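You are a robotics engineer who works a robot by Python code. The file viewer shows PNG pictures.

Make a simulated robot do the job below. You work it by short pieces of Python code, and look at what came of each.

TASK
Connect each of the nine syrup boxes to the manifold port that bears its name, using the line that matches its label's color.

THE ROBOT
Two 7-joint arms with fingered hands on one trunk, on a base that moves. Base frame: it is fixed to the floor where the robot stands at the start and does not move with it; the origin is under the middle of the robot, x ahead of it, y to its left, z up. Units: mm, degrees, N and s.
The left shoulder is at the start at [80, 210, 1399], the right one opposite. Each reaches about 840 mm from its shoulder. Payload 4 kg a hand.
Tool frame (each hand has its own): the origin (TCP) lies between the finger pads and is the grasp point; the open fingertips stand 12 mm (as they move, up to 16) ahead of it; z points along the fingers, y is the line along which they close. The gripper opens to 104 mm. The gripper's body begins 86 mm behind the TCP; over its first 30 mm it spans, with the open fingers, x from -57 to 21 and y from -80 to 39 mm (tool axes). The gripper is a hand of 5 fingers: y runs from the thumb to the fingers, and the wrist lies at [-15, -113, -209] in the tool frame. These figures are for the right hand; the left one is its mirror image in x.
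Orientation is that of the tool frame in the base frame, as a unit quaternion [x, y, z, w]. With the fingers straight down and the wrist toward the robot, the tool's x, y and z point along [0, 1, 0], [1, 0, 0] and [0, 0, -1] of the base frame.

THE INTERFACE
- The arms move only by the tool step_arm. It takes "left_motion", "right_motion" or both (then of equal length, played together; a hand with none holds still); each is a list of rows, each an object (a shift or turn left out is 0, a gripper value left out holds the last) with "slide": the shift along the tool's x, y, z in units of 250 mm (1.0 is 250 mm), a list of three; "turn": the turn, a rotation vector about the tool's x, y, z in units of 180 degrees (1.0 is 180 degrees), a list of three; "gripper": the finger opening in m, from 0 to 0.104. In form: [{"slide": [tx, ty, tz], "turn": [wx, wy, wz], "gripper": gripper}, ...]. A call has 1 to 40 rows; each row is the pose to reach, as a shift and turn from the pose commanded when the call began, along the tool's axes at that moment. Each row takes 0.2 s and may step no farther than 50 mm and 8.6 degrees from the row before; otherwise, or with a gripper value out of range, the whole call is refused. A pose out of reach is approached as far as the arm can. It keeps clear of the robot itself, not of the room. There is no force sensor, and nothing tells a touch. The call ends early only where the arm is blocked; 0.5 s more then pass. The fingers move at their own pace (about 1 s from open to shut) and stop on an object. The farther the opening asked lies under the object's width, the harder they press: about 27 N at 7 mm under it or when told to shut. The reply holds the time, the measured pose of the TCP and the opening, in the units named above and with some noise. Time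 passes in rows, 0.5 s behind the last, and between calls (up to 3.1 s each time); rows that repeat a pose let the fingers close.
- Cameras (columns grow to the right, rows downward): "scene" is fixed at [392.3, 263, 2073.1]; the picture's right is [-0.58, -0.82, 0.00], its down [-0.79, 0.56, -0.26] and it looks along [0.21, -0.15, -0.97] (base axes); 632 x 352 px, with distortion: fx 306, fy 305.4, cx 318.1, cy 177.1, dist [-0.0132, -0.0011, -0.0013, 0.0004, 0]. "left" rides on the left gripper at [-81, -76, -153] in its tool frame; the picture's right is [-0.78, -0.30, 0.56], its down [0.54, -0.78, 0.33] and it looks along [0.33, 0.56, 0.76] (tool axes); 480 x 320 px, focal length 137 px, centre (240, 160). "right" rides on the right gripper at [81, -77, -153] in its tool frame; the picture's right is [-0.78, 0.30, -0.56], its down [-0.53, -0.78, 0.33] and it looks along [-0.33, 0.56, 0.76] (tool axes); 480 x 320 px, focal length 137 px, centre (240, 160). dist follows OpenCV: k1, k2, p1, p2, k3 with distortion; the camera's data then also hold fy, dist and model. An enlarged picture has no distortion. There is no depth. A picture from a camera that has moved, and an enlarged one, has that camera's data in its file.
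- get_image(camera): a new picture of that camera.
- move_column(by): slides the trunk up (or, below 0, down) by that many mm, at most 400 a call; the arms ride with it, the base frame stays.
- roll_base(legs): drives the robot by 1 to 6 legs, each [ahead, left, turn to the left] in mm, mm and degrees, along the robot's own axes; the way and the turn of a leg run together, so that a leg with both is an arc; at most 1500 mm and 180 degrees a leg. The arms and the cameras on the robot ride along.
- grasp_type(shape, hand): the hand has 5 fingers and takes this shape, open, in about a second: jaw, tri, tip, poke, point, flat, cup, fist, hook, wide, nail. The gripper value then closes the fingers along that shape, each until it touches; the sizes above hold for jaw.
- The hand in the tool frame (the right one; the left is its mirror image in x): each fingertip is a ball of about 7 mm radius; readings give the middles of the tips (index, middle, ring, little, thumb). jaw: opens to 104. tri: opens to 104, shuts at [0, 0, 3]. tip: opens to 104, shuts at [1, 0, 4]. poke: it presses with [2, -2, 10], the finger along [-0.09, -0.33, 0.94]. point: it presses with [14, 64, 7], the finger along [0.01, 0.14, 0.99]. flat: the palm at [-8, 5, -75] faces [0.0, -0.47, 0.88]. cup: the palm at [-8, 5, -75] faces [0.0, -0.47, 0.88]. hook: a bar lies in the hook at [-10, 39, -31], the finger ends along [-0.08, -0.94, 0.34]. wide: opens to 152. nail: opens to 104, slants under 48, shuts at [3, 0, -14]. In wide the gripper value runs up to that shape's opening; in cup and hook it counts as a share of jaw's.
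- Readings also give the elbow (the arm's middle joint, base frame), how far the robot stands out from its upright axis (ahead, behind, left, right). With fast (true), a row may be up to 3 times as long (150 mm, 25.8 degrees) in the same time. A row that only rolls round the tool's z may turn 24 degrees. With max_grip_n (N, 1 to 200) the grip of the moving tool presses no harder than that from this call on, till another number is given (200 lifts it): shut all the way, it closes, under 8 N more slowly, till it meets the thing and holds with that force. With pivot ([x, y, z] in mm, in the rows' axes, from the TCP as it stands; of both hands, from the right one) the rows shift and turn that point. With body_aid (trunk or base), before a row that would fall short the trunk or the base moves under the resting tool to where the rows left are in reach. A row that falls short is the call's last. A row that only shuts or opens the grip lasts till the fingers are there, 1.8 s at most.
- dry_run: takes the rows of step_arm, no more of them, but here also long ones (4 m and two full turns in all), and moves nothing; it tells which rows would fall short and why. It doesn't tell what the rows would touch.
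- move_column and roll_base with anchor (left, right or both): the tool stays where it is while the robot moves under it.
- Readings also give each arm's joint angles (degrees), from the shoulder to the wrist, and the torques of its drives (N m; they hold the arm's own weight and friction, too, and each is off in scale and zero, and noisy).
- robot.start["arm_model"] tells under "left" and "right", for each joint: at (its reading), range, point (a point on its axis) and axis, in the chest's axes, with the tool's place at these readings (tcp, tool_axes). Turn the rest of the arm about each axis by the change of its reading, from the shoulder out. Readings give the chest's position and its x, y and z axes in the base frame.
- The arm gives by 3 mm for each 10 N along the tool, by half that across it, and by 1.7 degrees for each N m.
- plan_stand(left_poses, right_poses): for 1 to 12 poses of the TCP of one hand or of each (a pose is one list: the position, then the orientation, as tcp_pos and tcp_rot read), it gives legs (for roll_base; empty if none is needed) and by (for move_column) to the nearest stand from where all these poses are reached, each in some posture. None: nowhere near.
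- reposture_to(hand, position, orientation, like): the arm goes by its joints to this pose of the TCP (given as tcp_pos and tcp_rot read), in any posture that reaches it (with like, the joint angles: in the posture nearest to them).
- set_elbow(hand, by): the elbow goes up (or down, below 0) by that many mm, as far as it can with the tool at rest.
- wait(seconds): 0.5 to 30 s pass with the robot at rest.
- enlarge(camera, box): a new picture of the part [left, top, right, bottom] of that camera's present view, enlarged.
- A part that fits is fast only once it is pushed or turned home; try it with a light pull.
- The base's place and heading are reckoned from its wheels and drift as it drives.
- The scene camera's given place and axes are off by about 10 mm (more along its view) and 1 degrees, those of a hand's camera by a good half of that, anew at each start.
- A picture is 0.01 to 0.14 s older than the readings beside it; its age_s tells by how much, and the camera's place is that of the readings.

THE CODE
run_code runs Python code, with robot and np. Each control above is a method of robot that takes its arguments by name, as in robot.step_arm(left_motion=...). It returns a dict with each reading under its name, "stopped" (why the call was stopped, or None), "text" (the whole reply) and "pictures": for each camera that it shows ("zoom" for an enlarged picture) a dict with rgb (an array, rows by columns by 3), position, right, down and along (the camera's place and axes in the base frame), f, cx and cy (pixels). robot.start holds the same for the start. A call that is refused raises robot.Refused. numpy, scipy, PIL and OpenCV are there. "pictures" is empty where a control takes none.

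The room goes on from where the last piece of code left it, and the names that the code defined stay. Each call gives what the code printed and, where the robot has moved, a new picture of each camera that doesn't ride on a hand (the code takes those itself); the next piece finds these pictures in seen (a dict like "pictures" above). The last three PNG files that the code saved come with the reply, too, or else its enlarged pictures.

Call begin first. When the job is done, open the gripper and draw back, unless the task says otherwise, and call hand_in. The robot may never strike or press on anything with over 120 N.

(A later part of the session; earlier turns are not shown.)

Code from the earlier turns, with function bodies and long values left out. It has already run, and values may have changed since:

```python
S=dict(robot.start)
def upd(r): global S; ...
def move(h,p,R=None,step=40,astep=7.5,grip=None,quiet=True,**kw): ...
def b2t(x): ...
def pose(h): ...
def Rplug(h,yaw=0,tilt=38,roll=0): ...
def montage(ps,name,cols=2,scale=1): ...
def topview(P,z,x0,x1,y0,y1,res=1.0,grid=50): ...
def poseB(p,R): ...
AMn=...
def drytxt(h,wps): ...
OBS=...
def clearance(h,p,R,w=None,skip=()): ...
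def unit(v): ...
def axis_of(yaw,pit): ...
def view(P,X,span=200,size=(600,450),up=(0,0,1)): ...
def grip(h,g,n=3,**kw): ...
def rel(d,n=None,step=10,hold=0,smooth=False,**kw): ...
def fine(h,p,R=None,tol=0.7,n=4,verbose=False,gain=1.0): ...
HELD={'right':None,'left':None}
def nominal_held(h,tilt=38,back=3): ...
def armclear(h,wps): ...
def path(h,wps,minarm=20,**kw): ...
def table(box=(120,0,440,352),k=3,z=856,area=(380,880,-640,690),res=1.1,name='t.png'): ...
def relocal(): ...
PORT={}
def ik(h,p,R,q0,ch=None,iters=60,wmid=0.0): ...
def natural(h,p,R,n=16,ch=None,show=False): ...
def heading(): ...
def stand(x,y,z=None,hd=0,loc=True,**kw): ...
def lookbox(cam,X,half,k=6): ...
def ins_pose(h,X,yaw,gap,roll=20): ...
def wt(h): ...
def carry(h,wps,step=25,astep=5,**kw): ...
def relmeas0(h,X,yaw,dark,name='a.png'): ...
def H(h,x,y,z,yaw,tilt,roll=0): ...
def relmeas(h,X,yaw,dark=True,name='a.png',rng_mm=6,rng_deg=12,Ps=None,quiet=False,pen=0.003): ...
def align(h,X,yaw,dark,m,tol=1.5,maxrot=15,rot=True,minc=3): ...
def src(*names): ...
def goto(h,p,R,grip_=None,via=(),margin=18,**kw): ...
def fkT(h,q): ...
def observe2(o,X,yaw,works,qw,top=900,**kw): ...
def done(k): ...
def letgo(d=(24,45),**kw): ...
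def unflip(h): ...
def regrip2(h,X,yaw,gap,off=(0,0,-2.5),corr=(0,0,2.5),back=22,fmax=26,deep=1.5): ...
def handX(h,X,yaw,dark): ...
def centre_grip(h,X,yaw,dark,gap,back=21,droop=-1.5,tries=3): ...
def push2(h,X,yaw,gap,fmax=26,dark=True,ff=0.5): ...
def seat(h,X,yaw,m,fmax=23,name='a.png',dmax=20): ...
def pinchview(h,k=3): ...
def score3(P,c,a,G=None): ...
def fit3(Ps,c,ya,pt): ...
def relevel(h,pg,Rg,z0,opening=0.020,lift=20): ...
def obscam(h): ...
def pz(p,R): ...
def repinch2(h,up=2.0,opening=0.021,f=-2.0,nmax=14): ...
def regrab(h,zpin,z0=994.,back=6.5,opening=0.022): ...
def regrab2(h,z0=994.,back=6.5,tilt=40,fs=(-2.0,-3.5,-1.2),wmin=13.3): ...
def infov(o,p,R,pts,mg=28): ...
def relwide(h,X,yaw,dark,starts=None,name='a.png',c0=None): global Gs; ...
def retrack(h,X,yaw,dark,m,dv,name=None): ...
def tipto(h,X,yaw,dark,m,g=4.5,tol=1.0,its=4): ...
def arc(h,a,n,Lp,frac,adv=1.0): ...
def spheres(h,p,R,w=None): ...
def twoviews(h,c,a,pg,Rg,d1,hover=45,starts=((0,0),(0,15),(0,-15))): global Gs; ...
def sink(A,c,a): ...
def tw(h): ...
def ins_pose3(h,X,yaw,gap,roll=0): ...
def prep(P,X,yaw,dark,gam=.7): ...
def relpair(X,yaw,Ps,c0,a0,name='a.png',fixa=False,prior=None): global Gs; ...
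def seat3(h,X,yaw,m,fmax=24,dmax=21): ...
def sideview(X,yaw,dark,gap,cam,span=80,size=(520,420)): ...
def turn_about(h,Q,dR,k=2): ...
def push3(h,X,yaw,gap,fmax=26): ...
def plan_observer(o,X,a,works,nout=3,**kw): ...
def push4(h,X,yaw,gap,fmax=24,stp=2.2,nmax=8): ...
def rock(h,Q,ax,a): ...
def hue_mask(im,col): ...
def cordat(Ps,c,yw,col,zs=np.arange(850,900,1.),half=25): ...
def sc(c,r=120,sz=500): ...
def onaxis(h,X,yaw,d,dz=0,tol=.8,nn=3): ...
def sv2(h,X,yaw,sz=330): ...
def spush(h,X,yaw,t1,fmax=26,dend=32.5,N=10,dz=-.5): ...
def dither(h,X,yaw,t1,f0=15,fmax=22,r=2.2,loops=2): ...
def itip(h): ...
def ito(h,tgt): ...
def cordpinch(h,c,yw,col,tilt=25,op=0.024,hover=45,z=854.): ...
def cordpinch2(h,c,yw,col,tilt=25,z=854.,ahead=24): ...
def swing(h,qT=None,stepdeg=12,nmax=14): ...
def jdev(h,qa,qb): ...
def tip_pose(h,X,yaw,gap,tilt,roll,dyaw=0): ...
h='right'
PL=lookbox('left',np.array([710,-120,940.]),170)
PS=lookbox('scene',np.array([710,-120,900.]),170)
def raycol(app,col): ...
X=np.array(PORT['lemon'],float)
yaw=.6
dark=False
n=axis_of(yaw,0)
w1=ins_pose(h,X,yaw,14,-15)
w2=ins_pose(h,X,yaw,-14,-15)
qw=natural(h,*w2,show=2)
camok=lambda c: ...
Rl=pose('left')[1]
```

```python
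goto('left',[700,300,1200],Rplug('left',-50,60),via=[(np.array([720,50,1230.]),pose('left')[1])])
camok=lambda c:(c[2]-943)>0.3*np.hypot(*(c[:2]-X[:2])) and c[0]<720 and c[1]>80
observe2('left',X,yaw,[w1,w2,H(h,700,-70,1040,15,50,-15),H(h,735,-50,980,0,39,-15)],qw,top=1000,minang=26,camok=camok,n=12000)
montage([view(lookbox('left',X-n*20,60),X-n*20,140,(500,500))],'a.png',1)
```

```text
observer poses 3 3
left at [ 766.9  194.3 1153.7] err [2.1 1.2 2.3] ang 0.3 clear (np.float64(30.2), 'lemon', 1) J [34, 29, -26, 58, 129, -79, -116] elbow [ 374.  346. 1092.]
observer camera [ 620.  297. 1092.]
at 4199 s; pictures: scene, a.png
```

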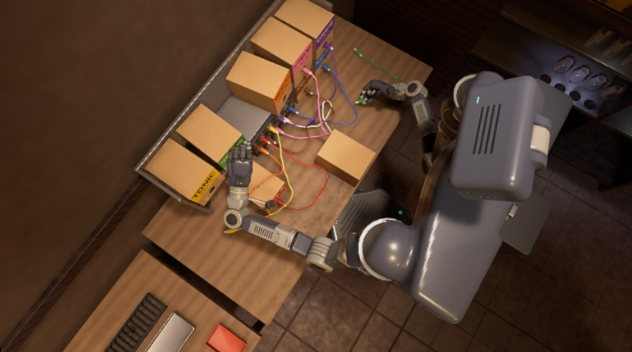

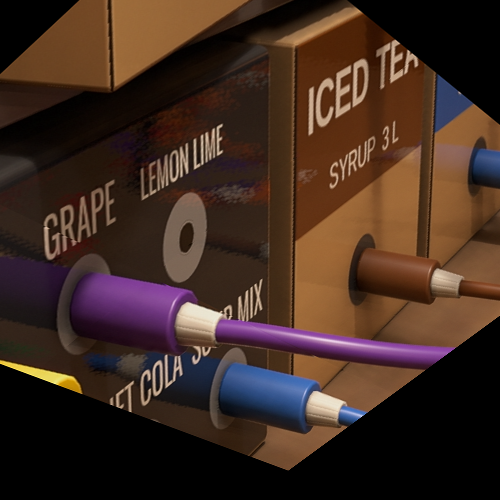

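```python
OBS.pop('pinkc');OBS['pinkp']=([765,-200,1028],[815,-180,1048])
carry(h,[H(h,595,-230,955,55,58,0),H(h,630,-150,1032,50,70,0),H(h,690,-62,1035,28,60,-10),H(h,725,-42,1000,8,46,-15)],step=14,astep=5)
c=pose(h)[0];montage([view(lookbox('left',c+[-20,-20,-10],120),c+[-20,-20,-10],260,(600,600)),sc(c+[-60,-100,-60],230,600)],'a.png',2)
```

```text
carried, w [14.4, 14.7, 13.9, 14.6] J [93, -57, -73, 76, 40, 39, -34]
at 4220 s; pictures: scene, a.png
```

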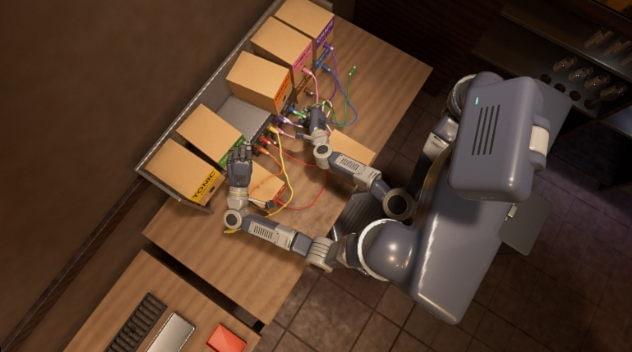

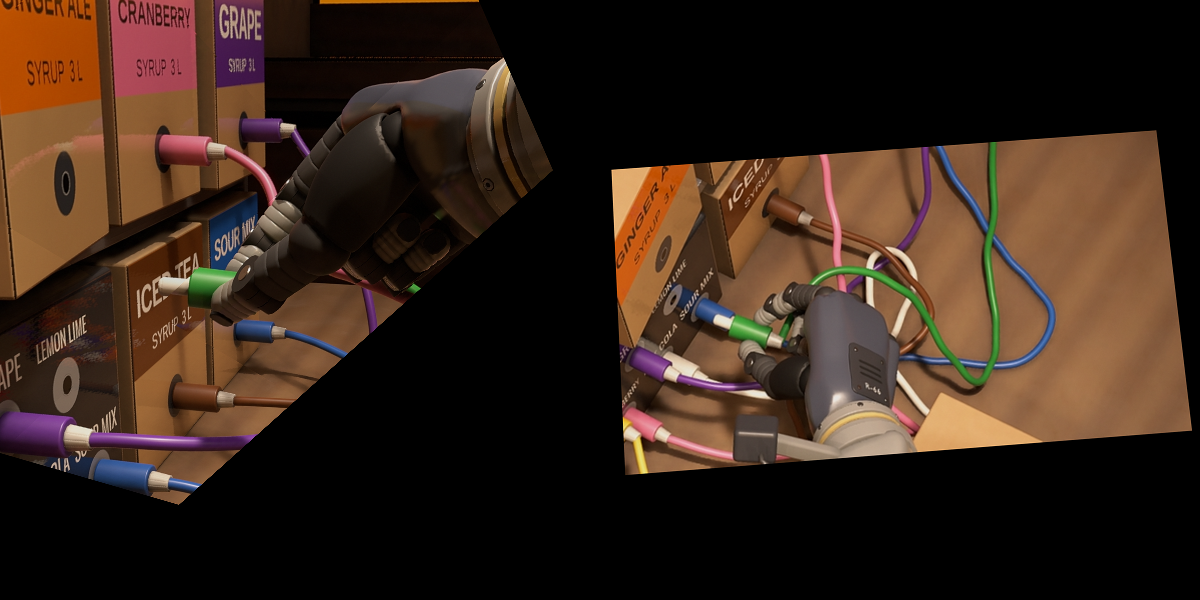

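```python
w1=ins_pose(h,X,yaw,24,-15);w2=ins_pose(h,X,yaw,-14,-15)
print(drytxt(h,[w1,(w2[0]+n*14,w2[1])]),armclear(h,[w1,w2]),b2t(S['right_elbow']))
print(ik(h,*w2,S['right_joint angles']))
```

```text
right hand would fall short: row 1, 2 (row 1: joint 1 at its end (1 is at the shoulder); short by 15.0 mm and 3.0 degrees; another posture of the arm reaches the last pose; with body_aid the robot looks for a place from which the rows are in reach) (92, 65) [ 263.6  102.2 1204.5]
(array([103. , -52.4, -89.5,  46.9,  45.4,  56.7, -33.5]), False)
at 4223 s; pictures: scene
```

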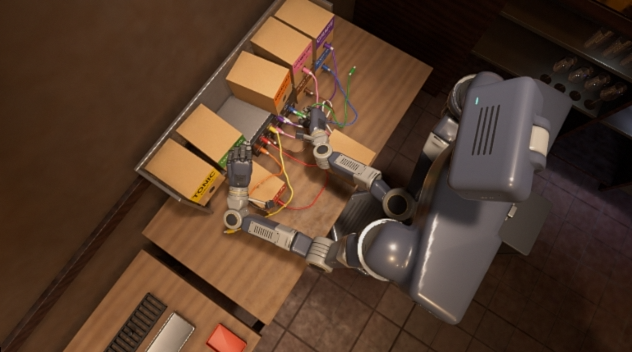

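```python
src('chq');rg=AMn[h]['rg'];res=[]
for x_ in(190,205):
  for y_ in(60,110,160):
    for hd in(0,8,16,24):
      for z_ in(1365,1330):
        ch=(x_,y_,z_,hd);q=np.array(S['right_joint angles'],float);ok=True;mm=[]
        for w in(pose(h),w1,w2,(w2[0]+n*14,w2[1])):
            q,o=ik(h,*w,q,ch);ok&=o;mm.append(min((q-rg[:,0]).min(),(rg[:,1]-q).min()))
        ql,ol=ik('left',*pose('left'),S['left_joint angles'],ch)
        if ok: res.append((round(min(mm)),ch,q.round().tolist(),ol,ql.round().tolist()))
for r in sorted(res,reverse=True)[:10]: print(r)
```

```text
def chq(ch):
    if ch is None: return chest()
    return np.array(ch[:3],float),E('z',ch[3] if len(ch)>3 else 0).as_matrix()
at 4223 s; pictures: none, as the robot has not moved
```

```python
res=[]
for x_ in(190,210):
  for y_ in(60,130,200,270):
    for hd in(0,12,24,36):
      for z_ in(1365,1320):
        ch=(x_,y_,z_,hd);q=np.array(S['right_joint angles'],float);ok=[];mm=[]
        for t in(.33,.66,1):
            q,o=ik(h,*pose(h),q,(187.5+(x_-187.5)*t,61+(y_-61)*t,1366+(z_-1366)*t,hd*t))
        for w in(pose(h),w1,w2):
            q,o=ik(h,*w,q,ch,iters=150);ok.append(o);mm.append(min((q-rg[:,0]).min(),(rg[:,1]-q).min()))
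        res.append((sum(ok),round(min(mm)),ch,q.round().tolist()))
for r in sorted(res,reverse=True)[:12]: print(r)
```

```text
(3, 4, (210, 270, 1365, 36), [103.0, -7.0, -50.0, 90.0, -60.0, -42.0, 108.0])
(3, 4, (210, 270, 1365, 24), [103.0, 3.0, -79.0, 85.0, -58.0, -57.0, 119.0])
(3, 4, (210, 270, 1320, 36), [103.0, -6.0, -51.0, 98.0, -53.0, -48.0, 99.0])
(3, 4, (210, 270, 1320, 24), [102.0, 6.0, -81.0, 93.0, -52.0, -64.0, 113.0])
(3, 4, (210, 200, 1365, 36), [103.0, -12.0, -59.0, 91.0, -70.0, -50.0, 117.0])
(3, 4, (210, 200, 1320, 36), [103.0, -11.0, -62.0, 99.0, 115.0, 56.0, -72.0])
(3, 4, (210, 130, 1365, 36), [103.0, -13.0, -73.0, 88.0, 105.0, 63.0, -55.0])
(3, 4, (210, 130, 1320, 36), [103.0, -11.0, -76.0, 96.0, 110.0, 68.0, -63.0])
(3, 4, (190, 270, 1365, 36), [102.0, -1.0, -55.0, 87.0, -58.0, -48.0, 112.0])
(3, 4, (190, 270, 1365, 24), [91.0, 14.0, -78.0, 82.0, 130.0, 65.0, -54.0])
(3, 4, (190, 270, 1320, 36), [102.0, 0.0, -56.0, 95.0, -52.0, -53.0, 104.0])
(3, 4, (190, 270, 1320, 24), [91.0, 16.0, -78.0, 90.0, -45.0, -71.0, 119.0])
at 4223 s; pictures: none, as the robot has not moved
```

```python
from scipy.optimize import least_squares
def fixq2(h,p,R,q0,q2,wr=120,wz=3):
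    rg=AMn[h]['rg'];idx=[0,2,3,4,5,6]
    def f(x):
        q=np.array(q0,float);q[idx]=x;q[1]=q2;pp,RR=fkT(h,q);e=pp-p;return np.r_[e[0],e[1],e[2]*wz,wr*(RR*R.inv()).as_rotvec(),.03*(x-np.array(q0)[idx])]
    x0=np.clip(np.array(q0,float)[idx],rg[idx,0]+6.1,rg[idx,1]-6.1);r=least_squares(f,x0,bounds=(rg[idx,0]+6,rg[idx,1]-6));q=np.array(q0,float);q[idx]=r.x;q[1]=q2;return q
pT,RT=H(h,700,-58,1030,22,52,-5);q=np.array(S['right_joint angles'],float);plan=[]
for q2 in(-50,-40,-30,-20,-10,-3,3):
    q=fixq2(h,pT,RT,q,q2);pp,RR=fkT(h,q);plan.append(q);print(q.round(),pp.round(),round(np.degrees((RR*RT.inv()).magnitude())),clearance(h,pp,RR,14))
```

```text
[ 80. -50. -67. 100. 103.  18. -84.] [ 700.  -58. 1030.] 0 (np.float64(56.7), 'diet', 13)
[ 74. -40. -72. 100. 106.  28. -78.] [ 700.  -58. 1030.] 0 (np.float64(56.8), 'diet', 13)
[ 70. -30. -76. 100. 110.  38. -72.] [ 700.  -58. 1030.] 0 (np.float64(56.8), 'diet', 13)
[ 65. -20. -81. 100. 114.  48. -67.] [ 700.  -58. 1030.] 0 (np.float64(56.8), 'diet', 13)
[ 60. -10. -84. 100. 119.  57. -61.] [ 700.  -58. 1030.] 0 (np.float64(56.8), 'diet', 13)
[ 53.  -3. -84. 100. 123.  63. -57.] [ 700.  -58. 1030.] 0 (np.float64(56.8), 'diet', 13)
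[ 60.   3. -96. 100. 126.  68. -53.] [ 700.  -58. 1030.] 0 (np.float64(56.8), 'diet', 13)
at 4223 s; pictures: none, as the robot has not moved
```

```python
carry(h,[(pT,RT)],step=12,astep=5)
def stepq(h,p,R,qs,lim=12):
    pb=poseB(p,R)
    for qn in qs:
        q=np.array(S[h+'_joint angles'],float);d=jdev(h,q,qn)
        if d[0]>lim: print('too much',q.round(),qn.round(),d);return False
        upd(robot.reposture_to(hand=h,position=[float(v) for v in pb[:3]],orientation=[float(v) for v in pb[3:]],like=[float(v) for v in qn]))
        print(np.round(S[h+'_joint angles']).astype(int).tolist(),d[0],S[h+'_gripper_width'])
    return True
q=np.array(S['right_joint angles'],float);qs=[]
for q2 in np.arange(q[1]+12,-4,12).tolist()+[-2]:
    q=fixq2(h,pT,RT,q,q2);qs.append(q)
for q1 in(35,15): q=q.copy();q[2]+=q[0]-q1;q[0]=q1;q=np.array(ik(h,pT,RT,q)[0]);qs.append(q)
stepq(h,pT,RT,qs)
print(drytxt(h,[H(h,725,-42,1000,8,46,-15),w1,(w2[0]+n*14,w2[1])]))
```

```text
carried, w [15.7] J [90, -66, -56, 100, 42, -1, -39]
too much [ 90. -66. -56. 100.  42.  -1. -39.] [ 82. -54. -64. 100. 102.  13. -88.] (np.float64(15.0), np.float64(-0.0))
right hand would fall short: row 2, 3 (row 2: joint 1 at its end (1 is at the shoulder); short by 15.0 mm and 3.0 degrees; another posture of the arm reaches the last pose; with body_aid the robot looks for a place from which the rows are in reach)
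at 4227 s; pictures: scene
```

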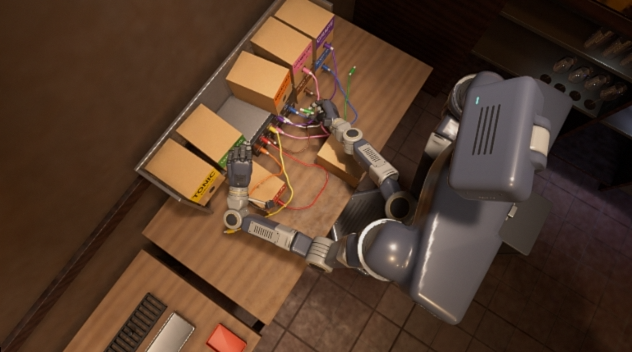

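```python
q=np.array(S['right_joint angles'],float);qs=[]
for q5 in(-10,-60): q=q.copy();q[6]+=q[4]-q5;q[4]=q5;qs.append(q)
for q2 in(-58,-48,-36,-24,-12,-2):
    q=fixq2(h,pT,RT,q,q2);qs.append(q)
for q1 in(35,15): q=q.copy();q[2]+=q[0]-q1;q[0]=q1;q=np.array(ik(h,pT,RT,q)[0]);qs.append(q)
print([x.round().tolist() for x in qs])
stepq(h,pT,RT,qs,16)
print(drytxt(h,[H(h,725,-42,1000,8,46,-15),w1,(w2[0]+n*14,w2[1])]))
```

```text
[[90.0, -66.0, -56.0, 100.0, -10.0, -1.0, 13.0], [90.0, -66.0, -56.0, 100.0, -60.0, -1.0, 63.0], [85.0, -58.0, -62.0, 100.0, -73.0, -9.0, 84.0], [79.0, -48.0, -68.0, 100.0, -76.0, -20.0, 96.0], [72.0, -36.0, -74.0, 100.0, -72.0, -32.0, 104.0], [66.0, -24.0, -79.0, 100.0, -67.0, -44.0, 111.0], [60.0, -12.0, -83.0, 100.0, -62.0, -55.0, 118.0], [48.0, -2.0, -80.0, 100.0, -56.0, -64.0, 124.0], [35.0, -1.0, -67.0, 100.0, -56.0, -64.0, 124.0], [15.0, -1.0, -47.0, 100.0, -55.0, -65.0, 125.0]]
[90, -66, -57, 101, -2, -2, 5] 5.0 15.7
[88, -63, -58, 101, -56, -4, 61] 9.0 15.8
[83, -57, -63, 101, -74, -11, 87] 3.0 15.2
[78, -48, -68, 101, -75, -20, 96] 2.0 15.2
[72, -36, -73, 100, -72, -32, 104] 2.0 15.2
[66, -24, -78, 101, -67, -44, 111] 2.0 15.2
[60, -13, -82, 101, -62, -54, 117] 2.0 15.2
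[48, -3, -79, 100, -56, -63, 123] 3.0 14.4
[34, -2, -65, 100, -56, -64, 124] 2.0 14.4
[34, -2, -65, 100, -56, -64, 124] 2.0 14.4
every row is in reach
at 4245 s; pictures: scene
```

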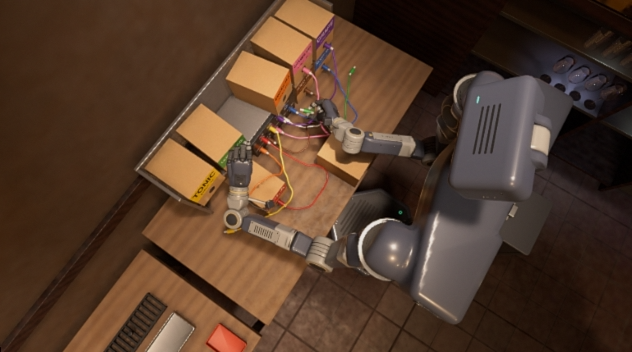

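```python
carry(h,[H(h,728,-42,1000,8,46,-15),H(h,745,-48,965,2,41,-15),w1],step=10,astep=4)
m=relmeas0(h,X,yaw,dark)
```

```text
carried, w [15.1, 15.1, 15.1] J [-9, 35, -55, 54, -32, -98, 152]
ok  gap 25.0 left -0.1 up -1.4 | yaw 3.9 pitch -0.5 | disc [0.93, 0.91] plug [0.51, 0.4] res 0.2 offpinch 3.3 ahead 6.3 w 15.1
at 4256 s; pictures: scene, a.png
```

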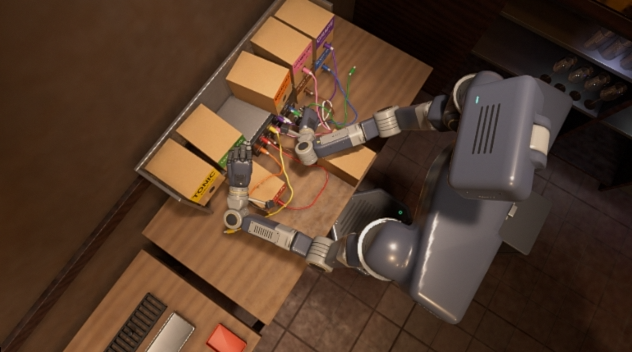

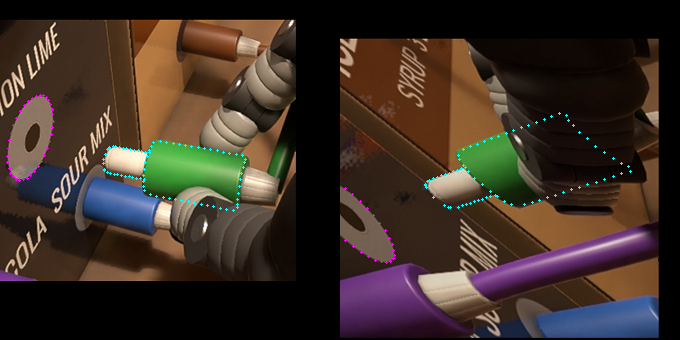

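```python
w1=ins_pose(h,X,yaw,10,-15);w2=ins_pose(h,X,yaw,-14,-15);print(clearance(h,*w2,14,('lower',)),drytxt(h,[w1,(w2[0]+n*14,w2[1])]))
path(h,[w1],step=10,astep=3,minclear=3)
m=relmeas(h,X,yaw,dark)
m=align(h,X,yaw,dark,m,maxrot=5,minc=2)
seat(h,X,yaw,m)
```

```text
(np.float64(10.6), 'purp', 5) every row is in reach
right at [771.2 -52.2 948. ] err [ 1.7 -0.2  0.1] ang 0.3 clear (np.float64(18.3), 'purp', 5) J [-15, 40, -51, 44, -29, -98, 155] elbow [ 446. -127. 1130.]
ok  gap 10.5 left 0.3 up -1.0 | yaw -3.3 pitch -3.2 | disc [0.93, 0.9] plug [0.45, 0.4] res 0.1 offpinch 1.1 ahead 4.5 w 15.0
ok  gap 6.3 left -0.6 up -0.9 | yaw -1.7 pitch -0.7 | disc [0.81, 0.81] plug [0.44, 0.4] res 0.1 offpinch 1.7 ahead 3.7 w 15.0
push (N, depth, Fz) [(3, 3.2, 0), (3, 5.6, 0), (5, 6.6, 0), (8, 6.9, -1), (12, 9.1, -1), (15, 10.6, -2), (15, 15.4, -2), (18, 15.6, -1)] F [17.6 -0.4 -1.5] w 11.9 tips [[0.8, 11.4, 2.7], [0.1, -11.4, 1.5]]
at 4274 s; pictures: scene, a.png
```

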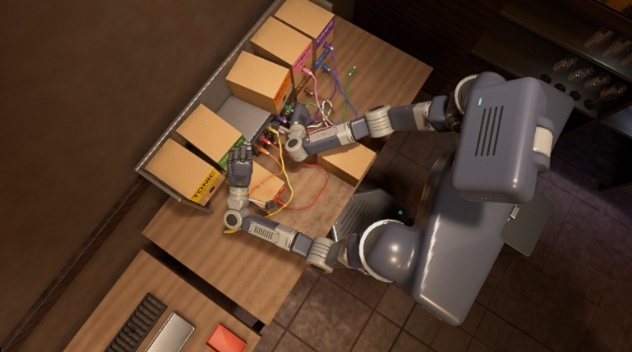

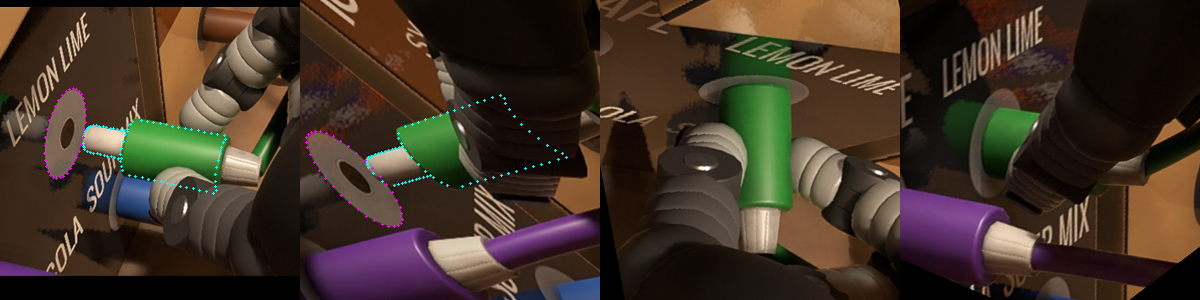

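```python
letgo(opening=0.026);done('green-port')
c=pose(h)[0];montage([view(lookbox('left',c+[-20,-20,-10],100),c+[-20,-20,-10],220,(600,600)),view(lookbox(h,c+[-10,-20,-20],80),c+[-10,-20,-20],170,(600,600))],'b.png',2)
```

```text
pull [17.6, 1.8, -1.7, -3.9, -8.3] moved -4.2
14 ['blue-box', 'blue-port', 'brown-port', 'pink-port', 'white-port', 'orange-port', 'purple-port', 'purple-box', 'brown-box', 'pink-box', 'red-port', 'red-box', 'yellow-port', 'green-port']
at 4298 s; pictures: scene, a.png, b.png
```

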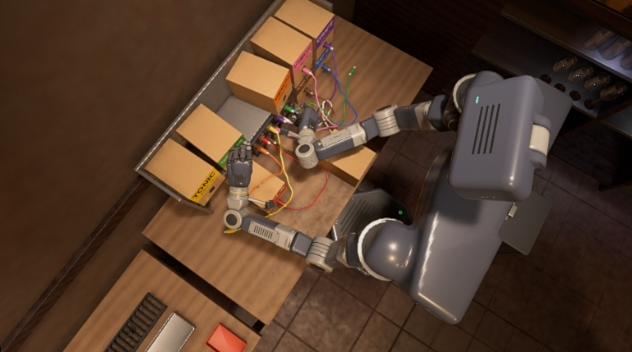

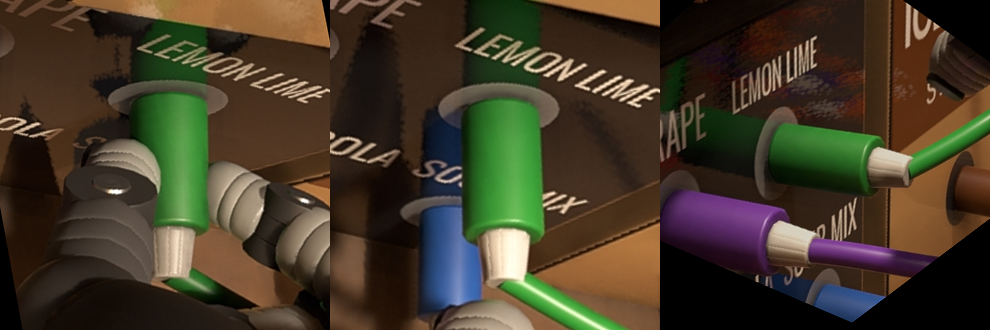

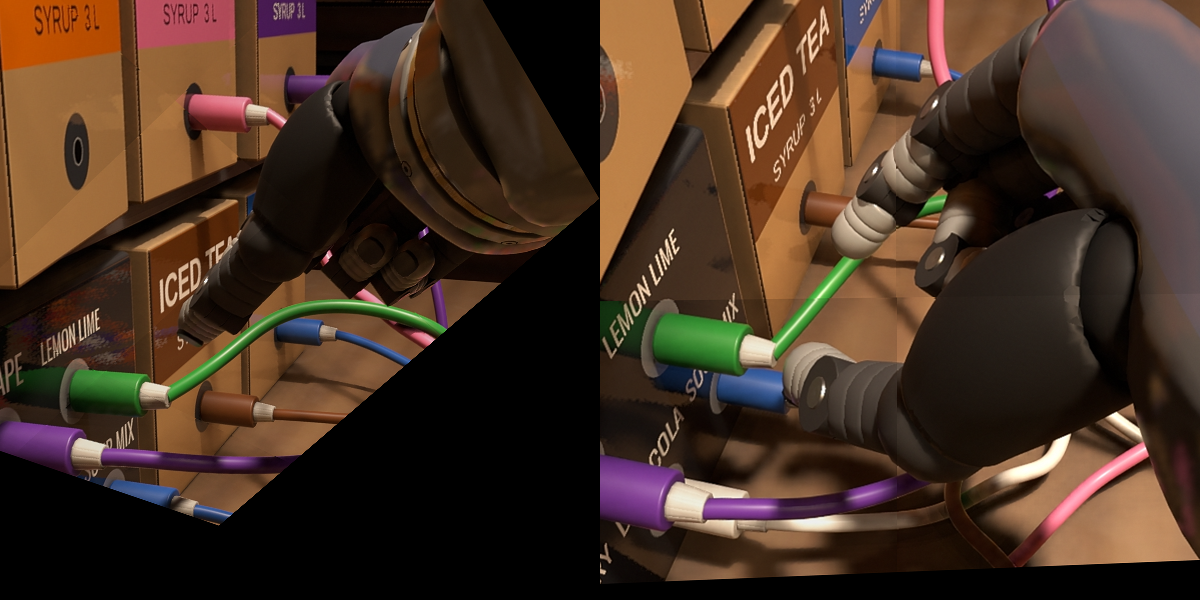

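```python
rel({h:[-35,0,75]},step=15);grip(h,0.0)
goto('left',[660,480,1250],Rplug('left',-40,50),via=[(pose('left')[0]+[-50,60,70],pose('left')[1])])
goto('right',[640,-420,1230],Rplug('right',40,45),via=[(np.array([680,-150,1170.]),Rplug('right',20,45))])
P=table((160,0,480,320),3);print(S['left_joint angles'],S['right_joint angles'])
```

```text
right at [ 639.8 -419.9 1230.2] J [77, 40, -25, 105, 50, -88, 40] elbow [ 295. -334. 1126.]
[68.8, 37.1, -20.4, 112.6, 46.1, -89.9, 47.2] [76.9, 40.5, -25.4, 105.1, 50.5, -88.4, 39.5]
at 4320 s; pictures: scene, t.png
```

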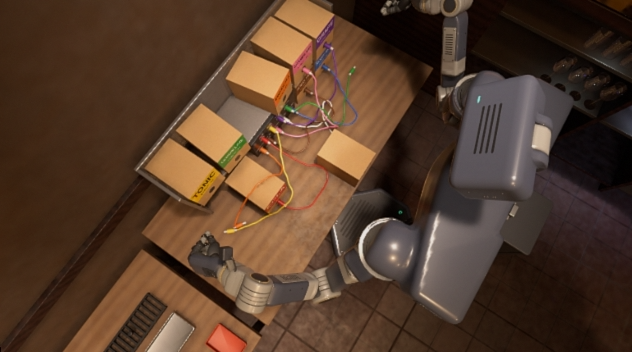

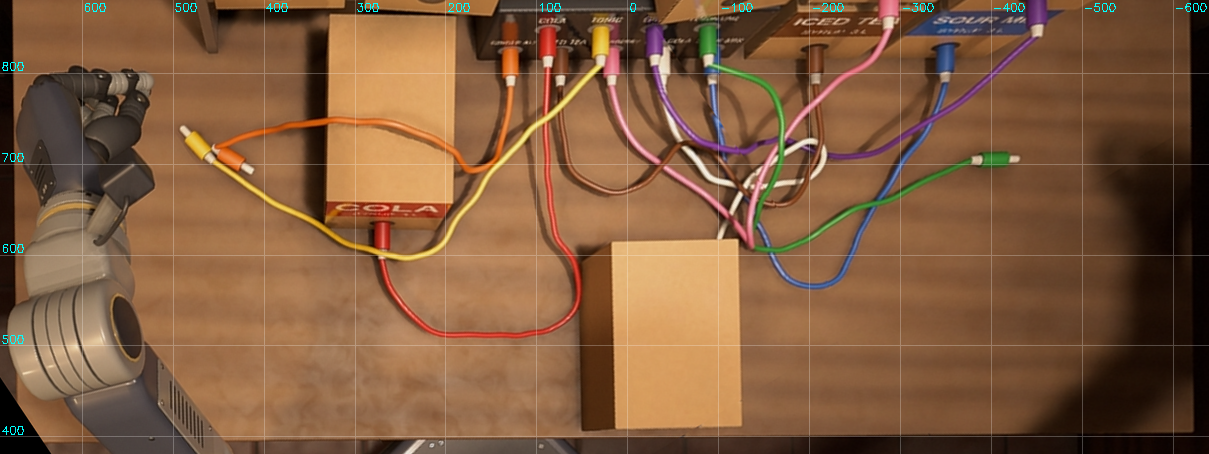

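```python
h='left';OBS['cola']=([628,202,850],[818,335,982])
goto('right',[600,-300,1250],pose('right')[1]);stand(170,160,1385,0)
for yw in(-90,-75):
    for rl in(0,-20):
        w=H(h,741,378,958,yw,25,rl);print(yw,rl,clearance(h,*w,26),natural(h,*w))
```

```text
drift [0.14, -1.06, 0.07] n 203 med 0.53
chest [ 170.4  163.1 1384. ] heading -0.4
-90 0 (np.float64(26.0), 'tonic', 4) [ 44.4  27.  -42.6  71.8  44.7 -56.8  -3. ]
-90 -20 (np.float64(34.3), 'cola', 0) [ 30.3  11.7 -13.8  75.8  54.2 -45.  -35.8]
-75 0 (np.float64(29.6), 'cola', 1) [ 42.4  20.3 -40.5  79.   27.1 -53.1  17.2]
-75 -20 (np.float64(30.2), 'cola', 1) [ 23.2   5.3 -12.3  82.5  32.9 -31.2  -9.9]
at 4329 s; pictures: scene, 4820_zoom.png, 4821_zoom.png
```

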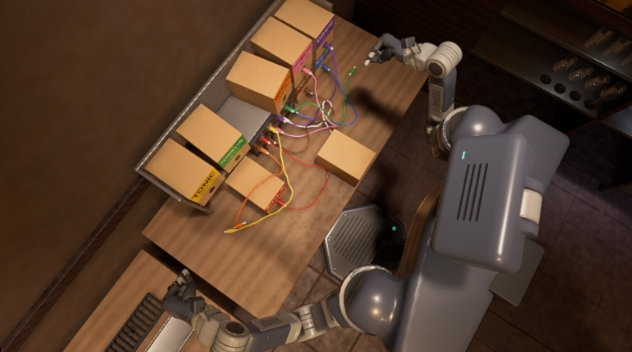

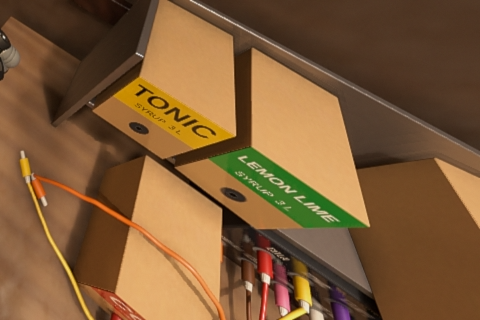

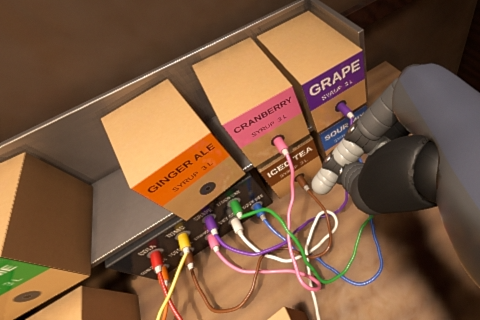

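```python
goto(h,[660,520,1060],Rplug(h,-10,65),grip_=0.026)
c=np.array([712,385,940.]);A=lookbox(h,c,110);B=lookbox('scene',c,110);print(A.pos)
for y_ in(350,365,380,395,410): 
    try: print(y_,cordat([A,B],[714,y_],-90,'orange',zs=np.arange(860,1010,1.)))
    except Exception as e: print(y_,e)
montage([view(A,c,240,(600,600))],'a.png',1)
```

```text
[ 551.2  461.7 1195. ]
350 (array([710.3, 350. , 980. ]), np.float64(3.21))
365 (array([709.9, 365. , 970. ]), np.float64(0.0))
380 (array([709.4, 380. , 961. ]), np.float64(0.06))
395 (array([713.1, 395. , 937. ]), np.float64(0.06))
410 (array([714., 410., 923.]), np.float64(0.09))
at 4340 s; pictures: scene, a.png
```

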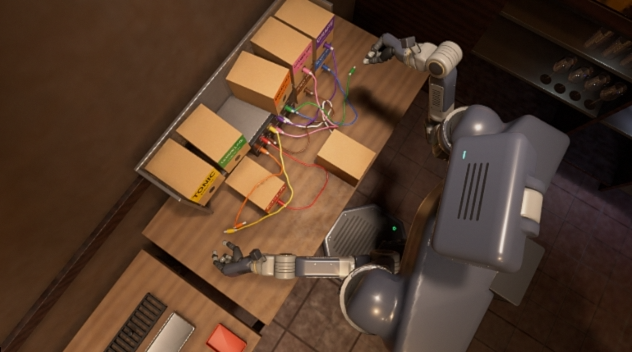

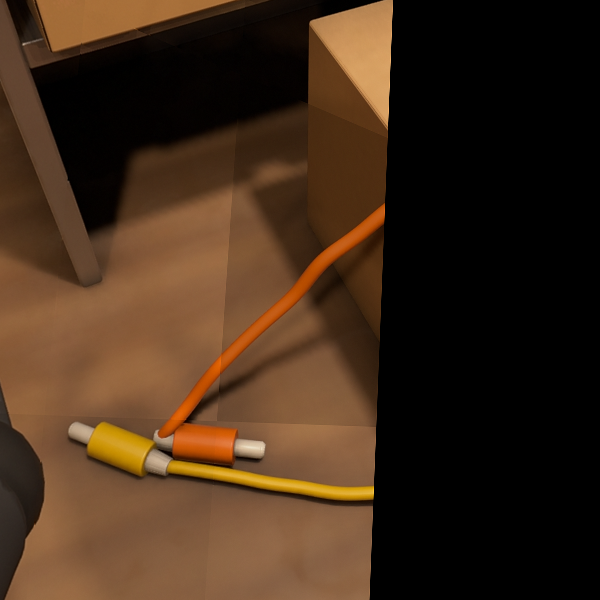

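```python
Rg=Rplug(h,-90,45);zt=Rg.apply([0,0,1]);q=np.array([711.5,392,942.]);pg=q+zt*3-Rg.apply([0,0,3.8])
print(clearance(h,pg,Rg,26),natural(h,pg,Rg))
goto(h,pg-zt*110,Rg,grip_=0.026);path(h,[(pg-zt*30,Rg)],quiet=True,step=15)
im1=view(lookbox(h,q,45),q,90,(400,400))
move(h,pg,Rg,step=8);fine(h,pg,Rg,tol=1.2,n=2,gain=.8);im2=view(lookbox(h,q,45),q,90,(400,400))
grip(h,0.018,1);grip(h,0.0,6,max_grip_n=8);print(wt(h),S['left_joint angles'])
rel({h:[0,0,20]},step=6,hold=1);p=pose(h)[0]
montage([im1,im2,view(lookbox(h,p,45),p,90,(400,400))],'a.png',3);print(wt(h))
```

```text
(np.float64(47.7), 'cola', 0) [ 50.6  24.9 -37.1  60.5  70.4 -61.3 -21.6]
w 0.0 tips [[-2.5, 4.3, 3.7], [2.4, -4.2, 3.9]] [36.8, 21.4, -13.3, 61.7, 60.7, -67.3, -24.5]
w 0.0 tips [[-2.5, 4.3, 3.7], [0.9, -5.4, 3.4]]
at 4364 s; pictures: scene, a.png
```

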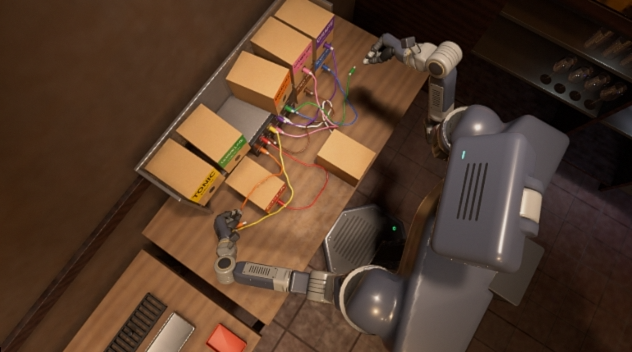

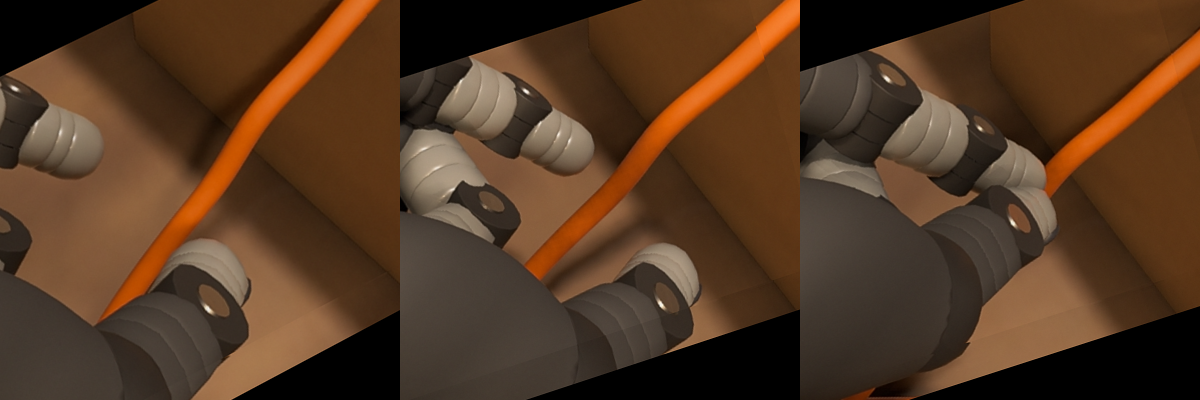

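```python
grip(h,0.026,3,max_grip_n=200);pg2=pg+zt*11
move(h,pg2,Rg,step=8);fine(h,pg2,Rg,tol=1.2,n=2,gain=.8);im2=view(lookbox(h,pg2,45),pg2,90,(400,400))
grip(h,0.018,1);grip(h,0.0,6,max_grip_n=8);print(wt(h))
rel({h:[0,0,22]},step=6,hold=1);p=pose(h)[0]
montage([im2,view(lookbox(h,p,45),p,90,(400,400))],'a.png',3);print(wt(h))
```

```text
w 0.0 tips [[-1.1, 7.1, 5.4], [0.1, -10.2, 4.7]]
w 0.0 tips [[-1.1, 7.1, 5.4], [0.1, -10.2, 4.7]]
at 4379 s; pictures: scene, a.png
```

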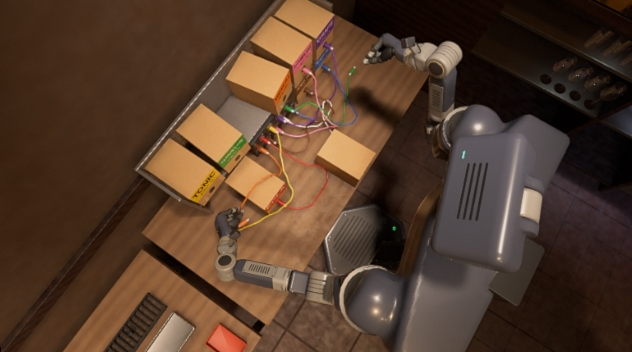

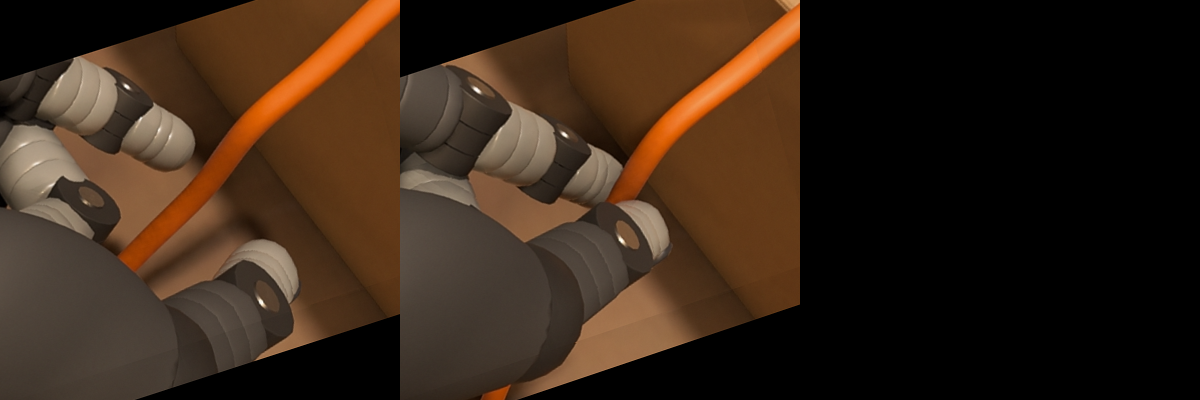

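```python
path(h,[H(h,708,395,1080,-90,45,0),H(h,708,370,1165,-90,40,0),H(h,712,250,1165,-90,35,0)],step=12,astep=4,quiet=True);print(wt(h),S['left_joint angles'])
goto('right',[590,-60,1130],Rplug('right',65,62));upd(robot.wait(seconds=1))
c=np.array([710,260,1040.]);A=lookbox('right',c,190);montage([view(A,c,400,(700,700)),sc(c,170,700)],'a.png',2)
```

```text
w 0.0 tips [[-1.1, 7.1, 5.4], [0.1, -10.2, 4.7]] [22.6, 32.3, -25.8, 101.2, 37.1, -83.3, 29.5]
at 4418 s; pictures: scene, a.png
```

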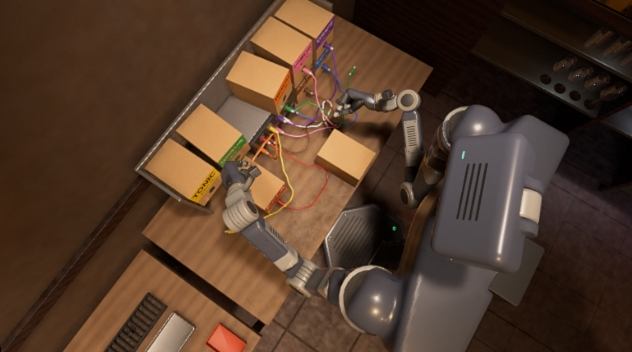

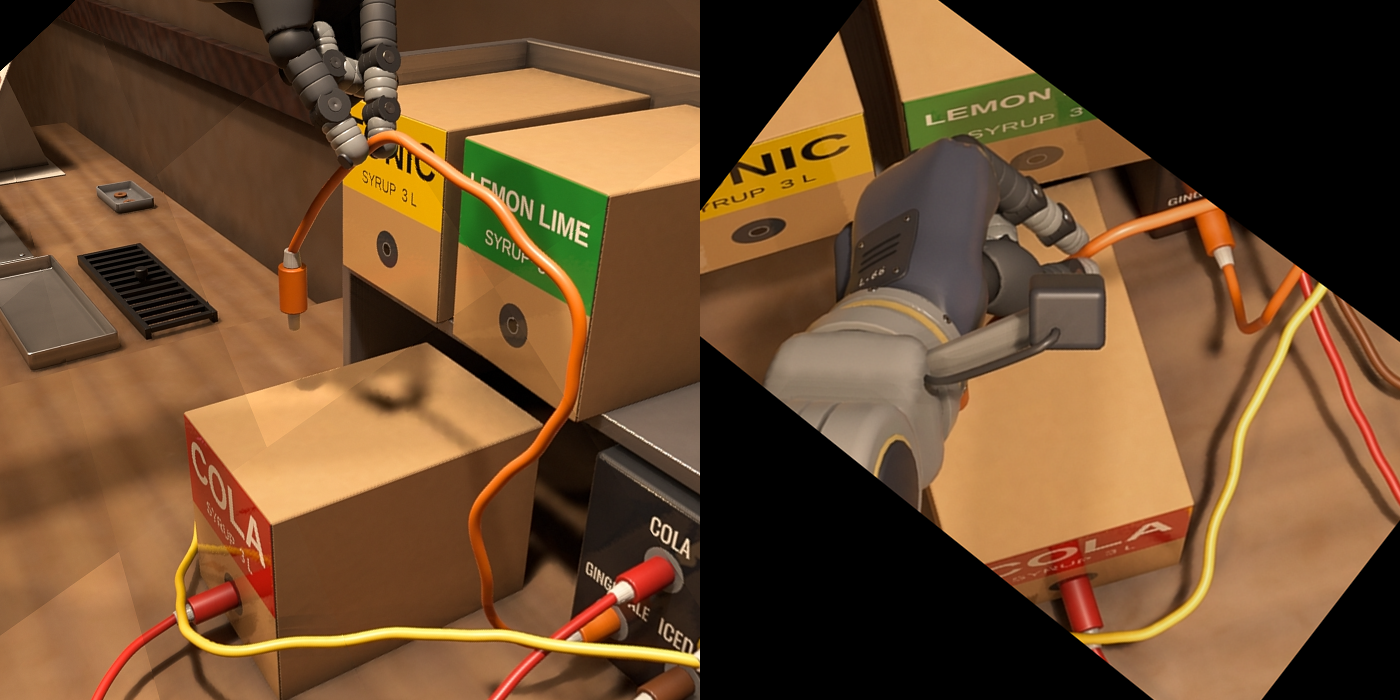

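```python
def viewray(P,c,span,size,uv):
    z=unit(c-P.pos);xr=unit(np.cross(z,[0,0,1]));yd=np.cross(z,xr);D=np.linalg.norm(c-P.pos);s=span/size
    return P.pos,unit(z*D+xr*(uv[0]-size/2)*s+yd*(uv[1]-size/2)*s)
r1=viewray(A,c,400,700,(294,328));print([(x_,(r1[0]+r1[1]*(x_-r1[0][0])/r1[1][0]).round()) for x_ in(690,700,710,720)],A.pos)
r0=viewray(A,c,400,700,(366,150));print('pinch',(r0[0]+r0[1]*(712-r0[0][0])/r0[1][0]).round(),pose(h)[0])
path(h,[H(h,722,205,1120,-90,35,0)],step=10,quiet=True);upd(robot.wait(seconds=1))
c=np.array([710,250,1030.]);A=lookbox('right',c,130);montage([view(A,c,280,(700,700)),sc(c,140,700)],'a.png',2)
```

```text
[(690, array([ 690.,  290., 1047.])), (700, array([ 700.,  309., 1036.])), (710, array([ 710.,  328., 1025.])), (720, array([ 720.,  347., 1014.]))] [ 478.  -114.7 1277.2]
pinch [ 712.  248. 1158.] [ 710.7  250.9 1163.4]
at 4436 s; pictures: scene, a.png
```

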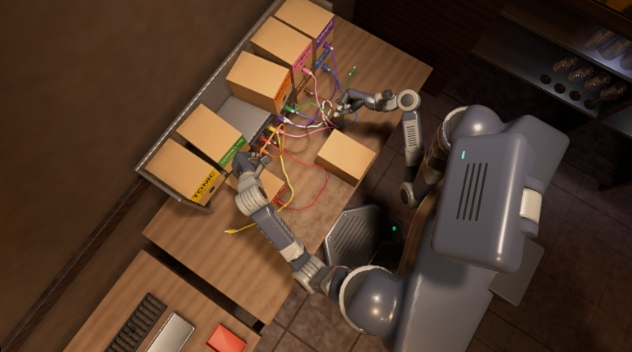

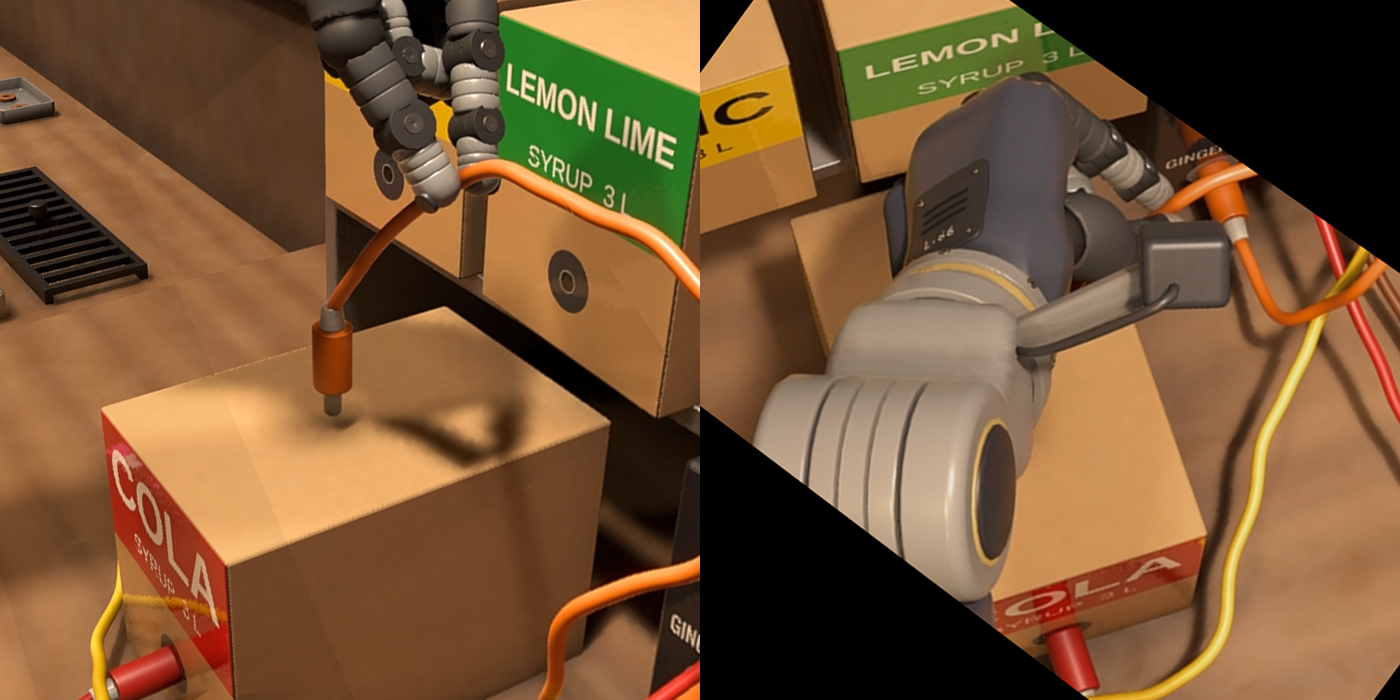

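```python
path(h,[H(h,721,205,1112,-90,35,0),H(h,700,205,1103,-90,35,0),H(h,682,203,1085,-90,35,0),H(h,674,197,1055,-90,32,0),H(h,672,185,1022,-90,28,0)],step=7,quiet=True);upd(robot.wait(seconds=.5))
c=np.array([700,230,1000.]);A=lookbox('right',c,140);montage([view(A,c,300,(700,700)),sc(c,140,700)],'a.png',2)
```

```text
at 4457 s; pictures: scene, a.png
```

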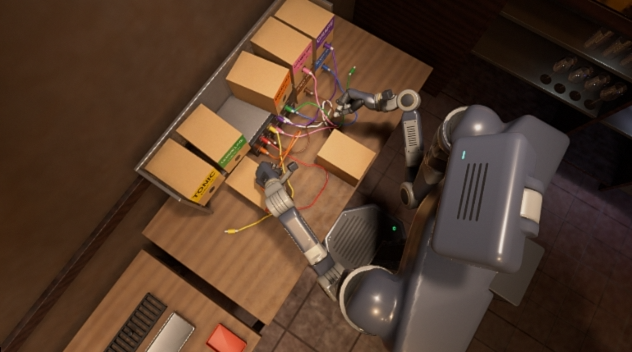

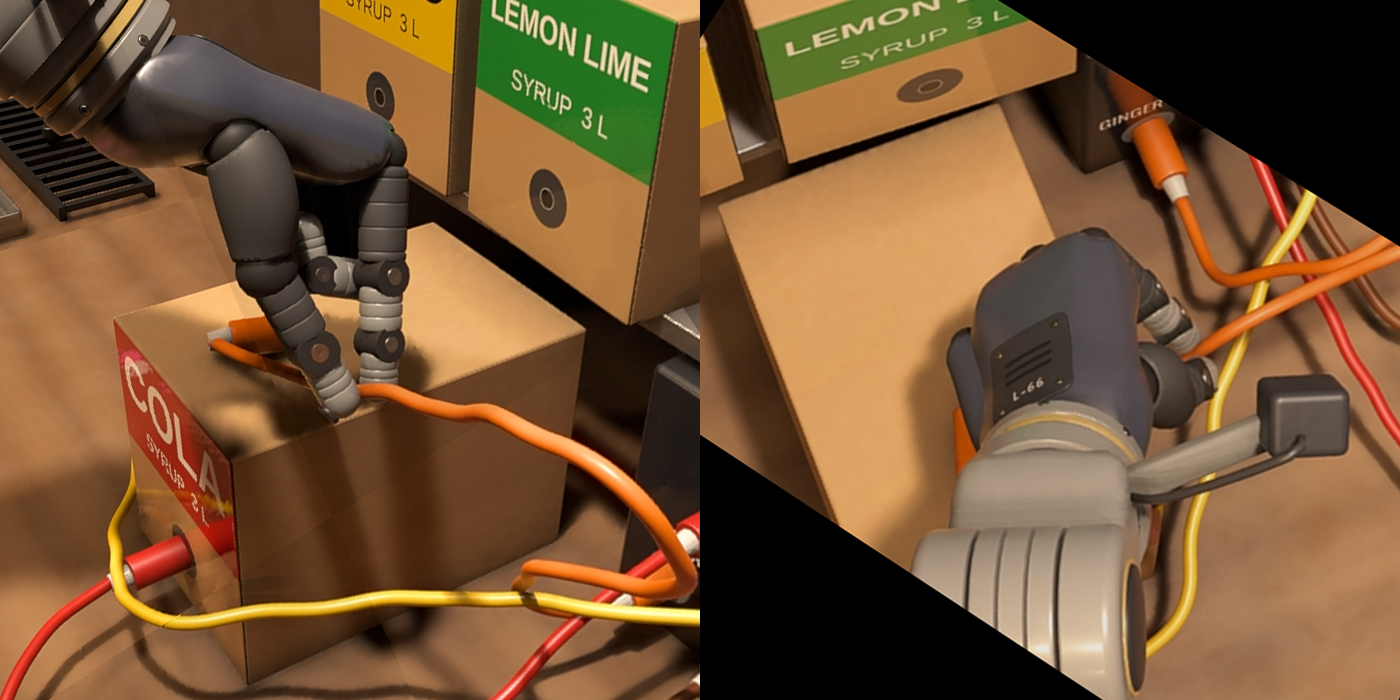

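```python
path(h,[H(h,676,180,997,-90,28,0)],step=6,quiet=True,minclear=2)
grip(h,0.012,3,max_grip_n=200);grip(h,0.024,3);rel({h:[0,0,50]},step=8)
goto(h,[640,400,1200],Rplug(h,-20,39))
c=np.array([700,200,990.]);A=lookbox('right',c,170);montage([view(A,c,360,(700,700)),topview(lookbox('scene',c,170),992,580,860,60,380,.45,50)],'a.png',2)
```

```text
left at [ 640.2  400.1 1199.6] J [-10, 17, 4, 130, -29, -100, 72] elbow [ 316.  355. 1093.]
at 4495 s; pictures: scene, a.png
```

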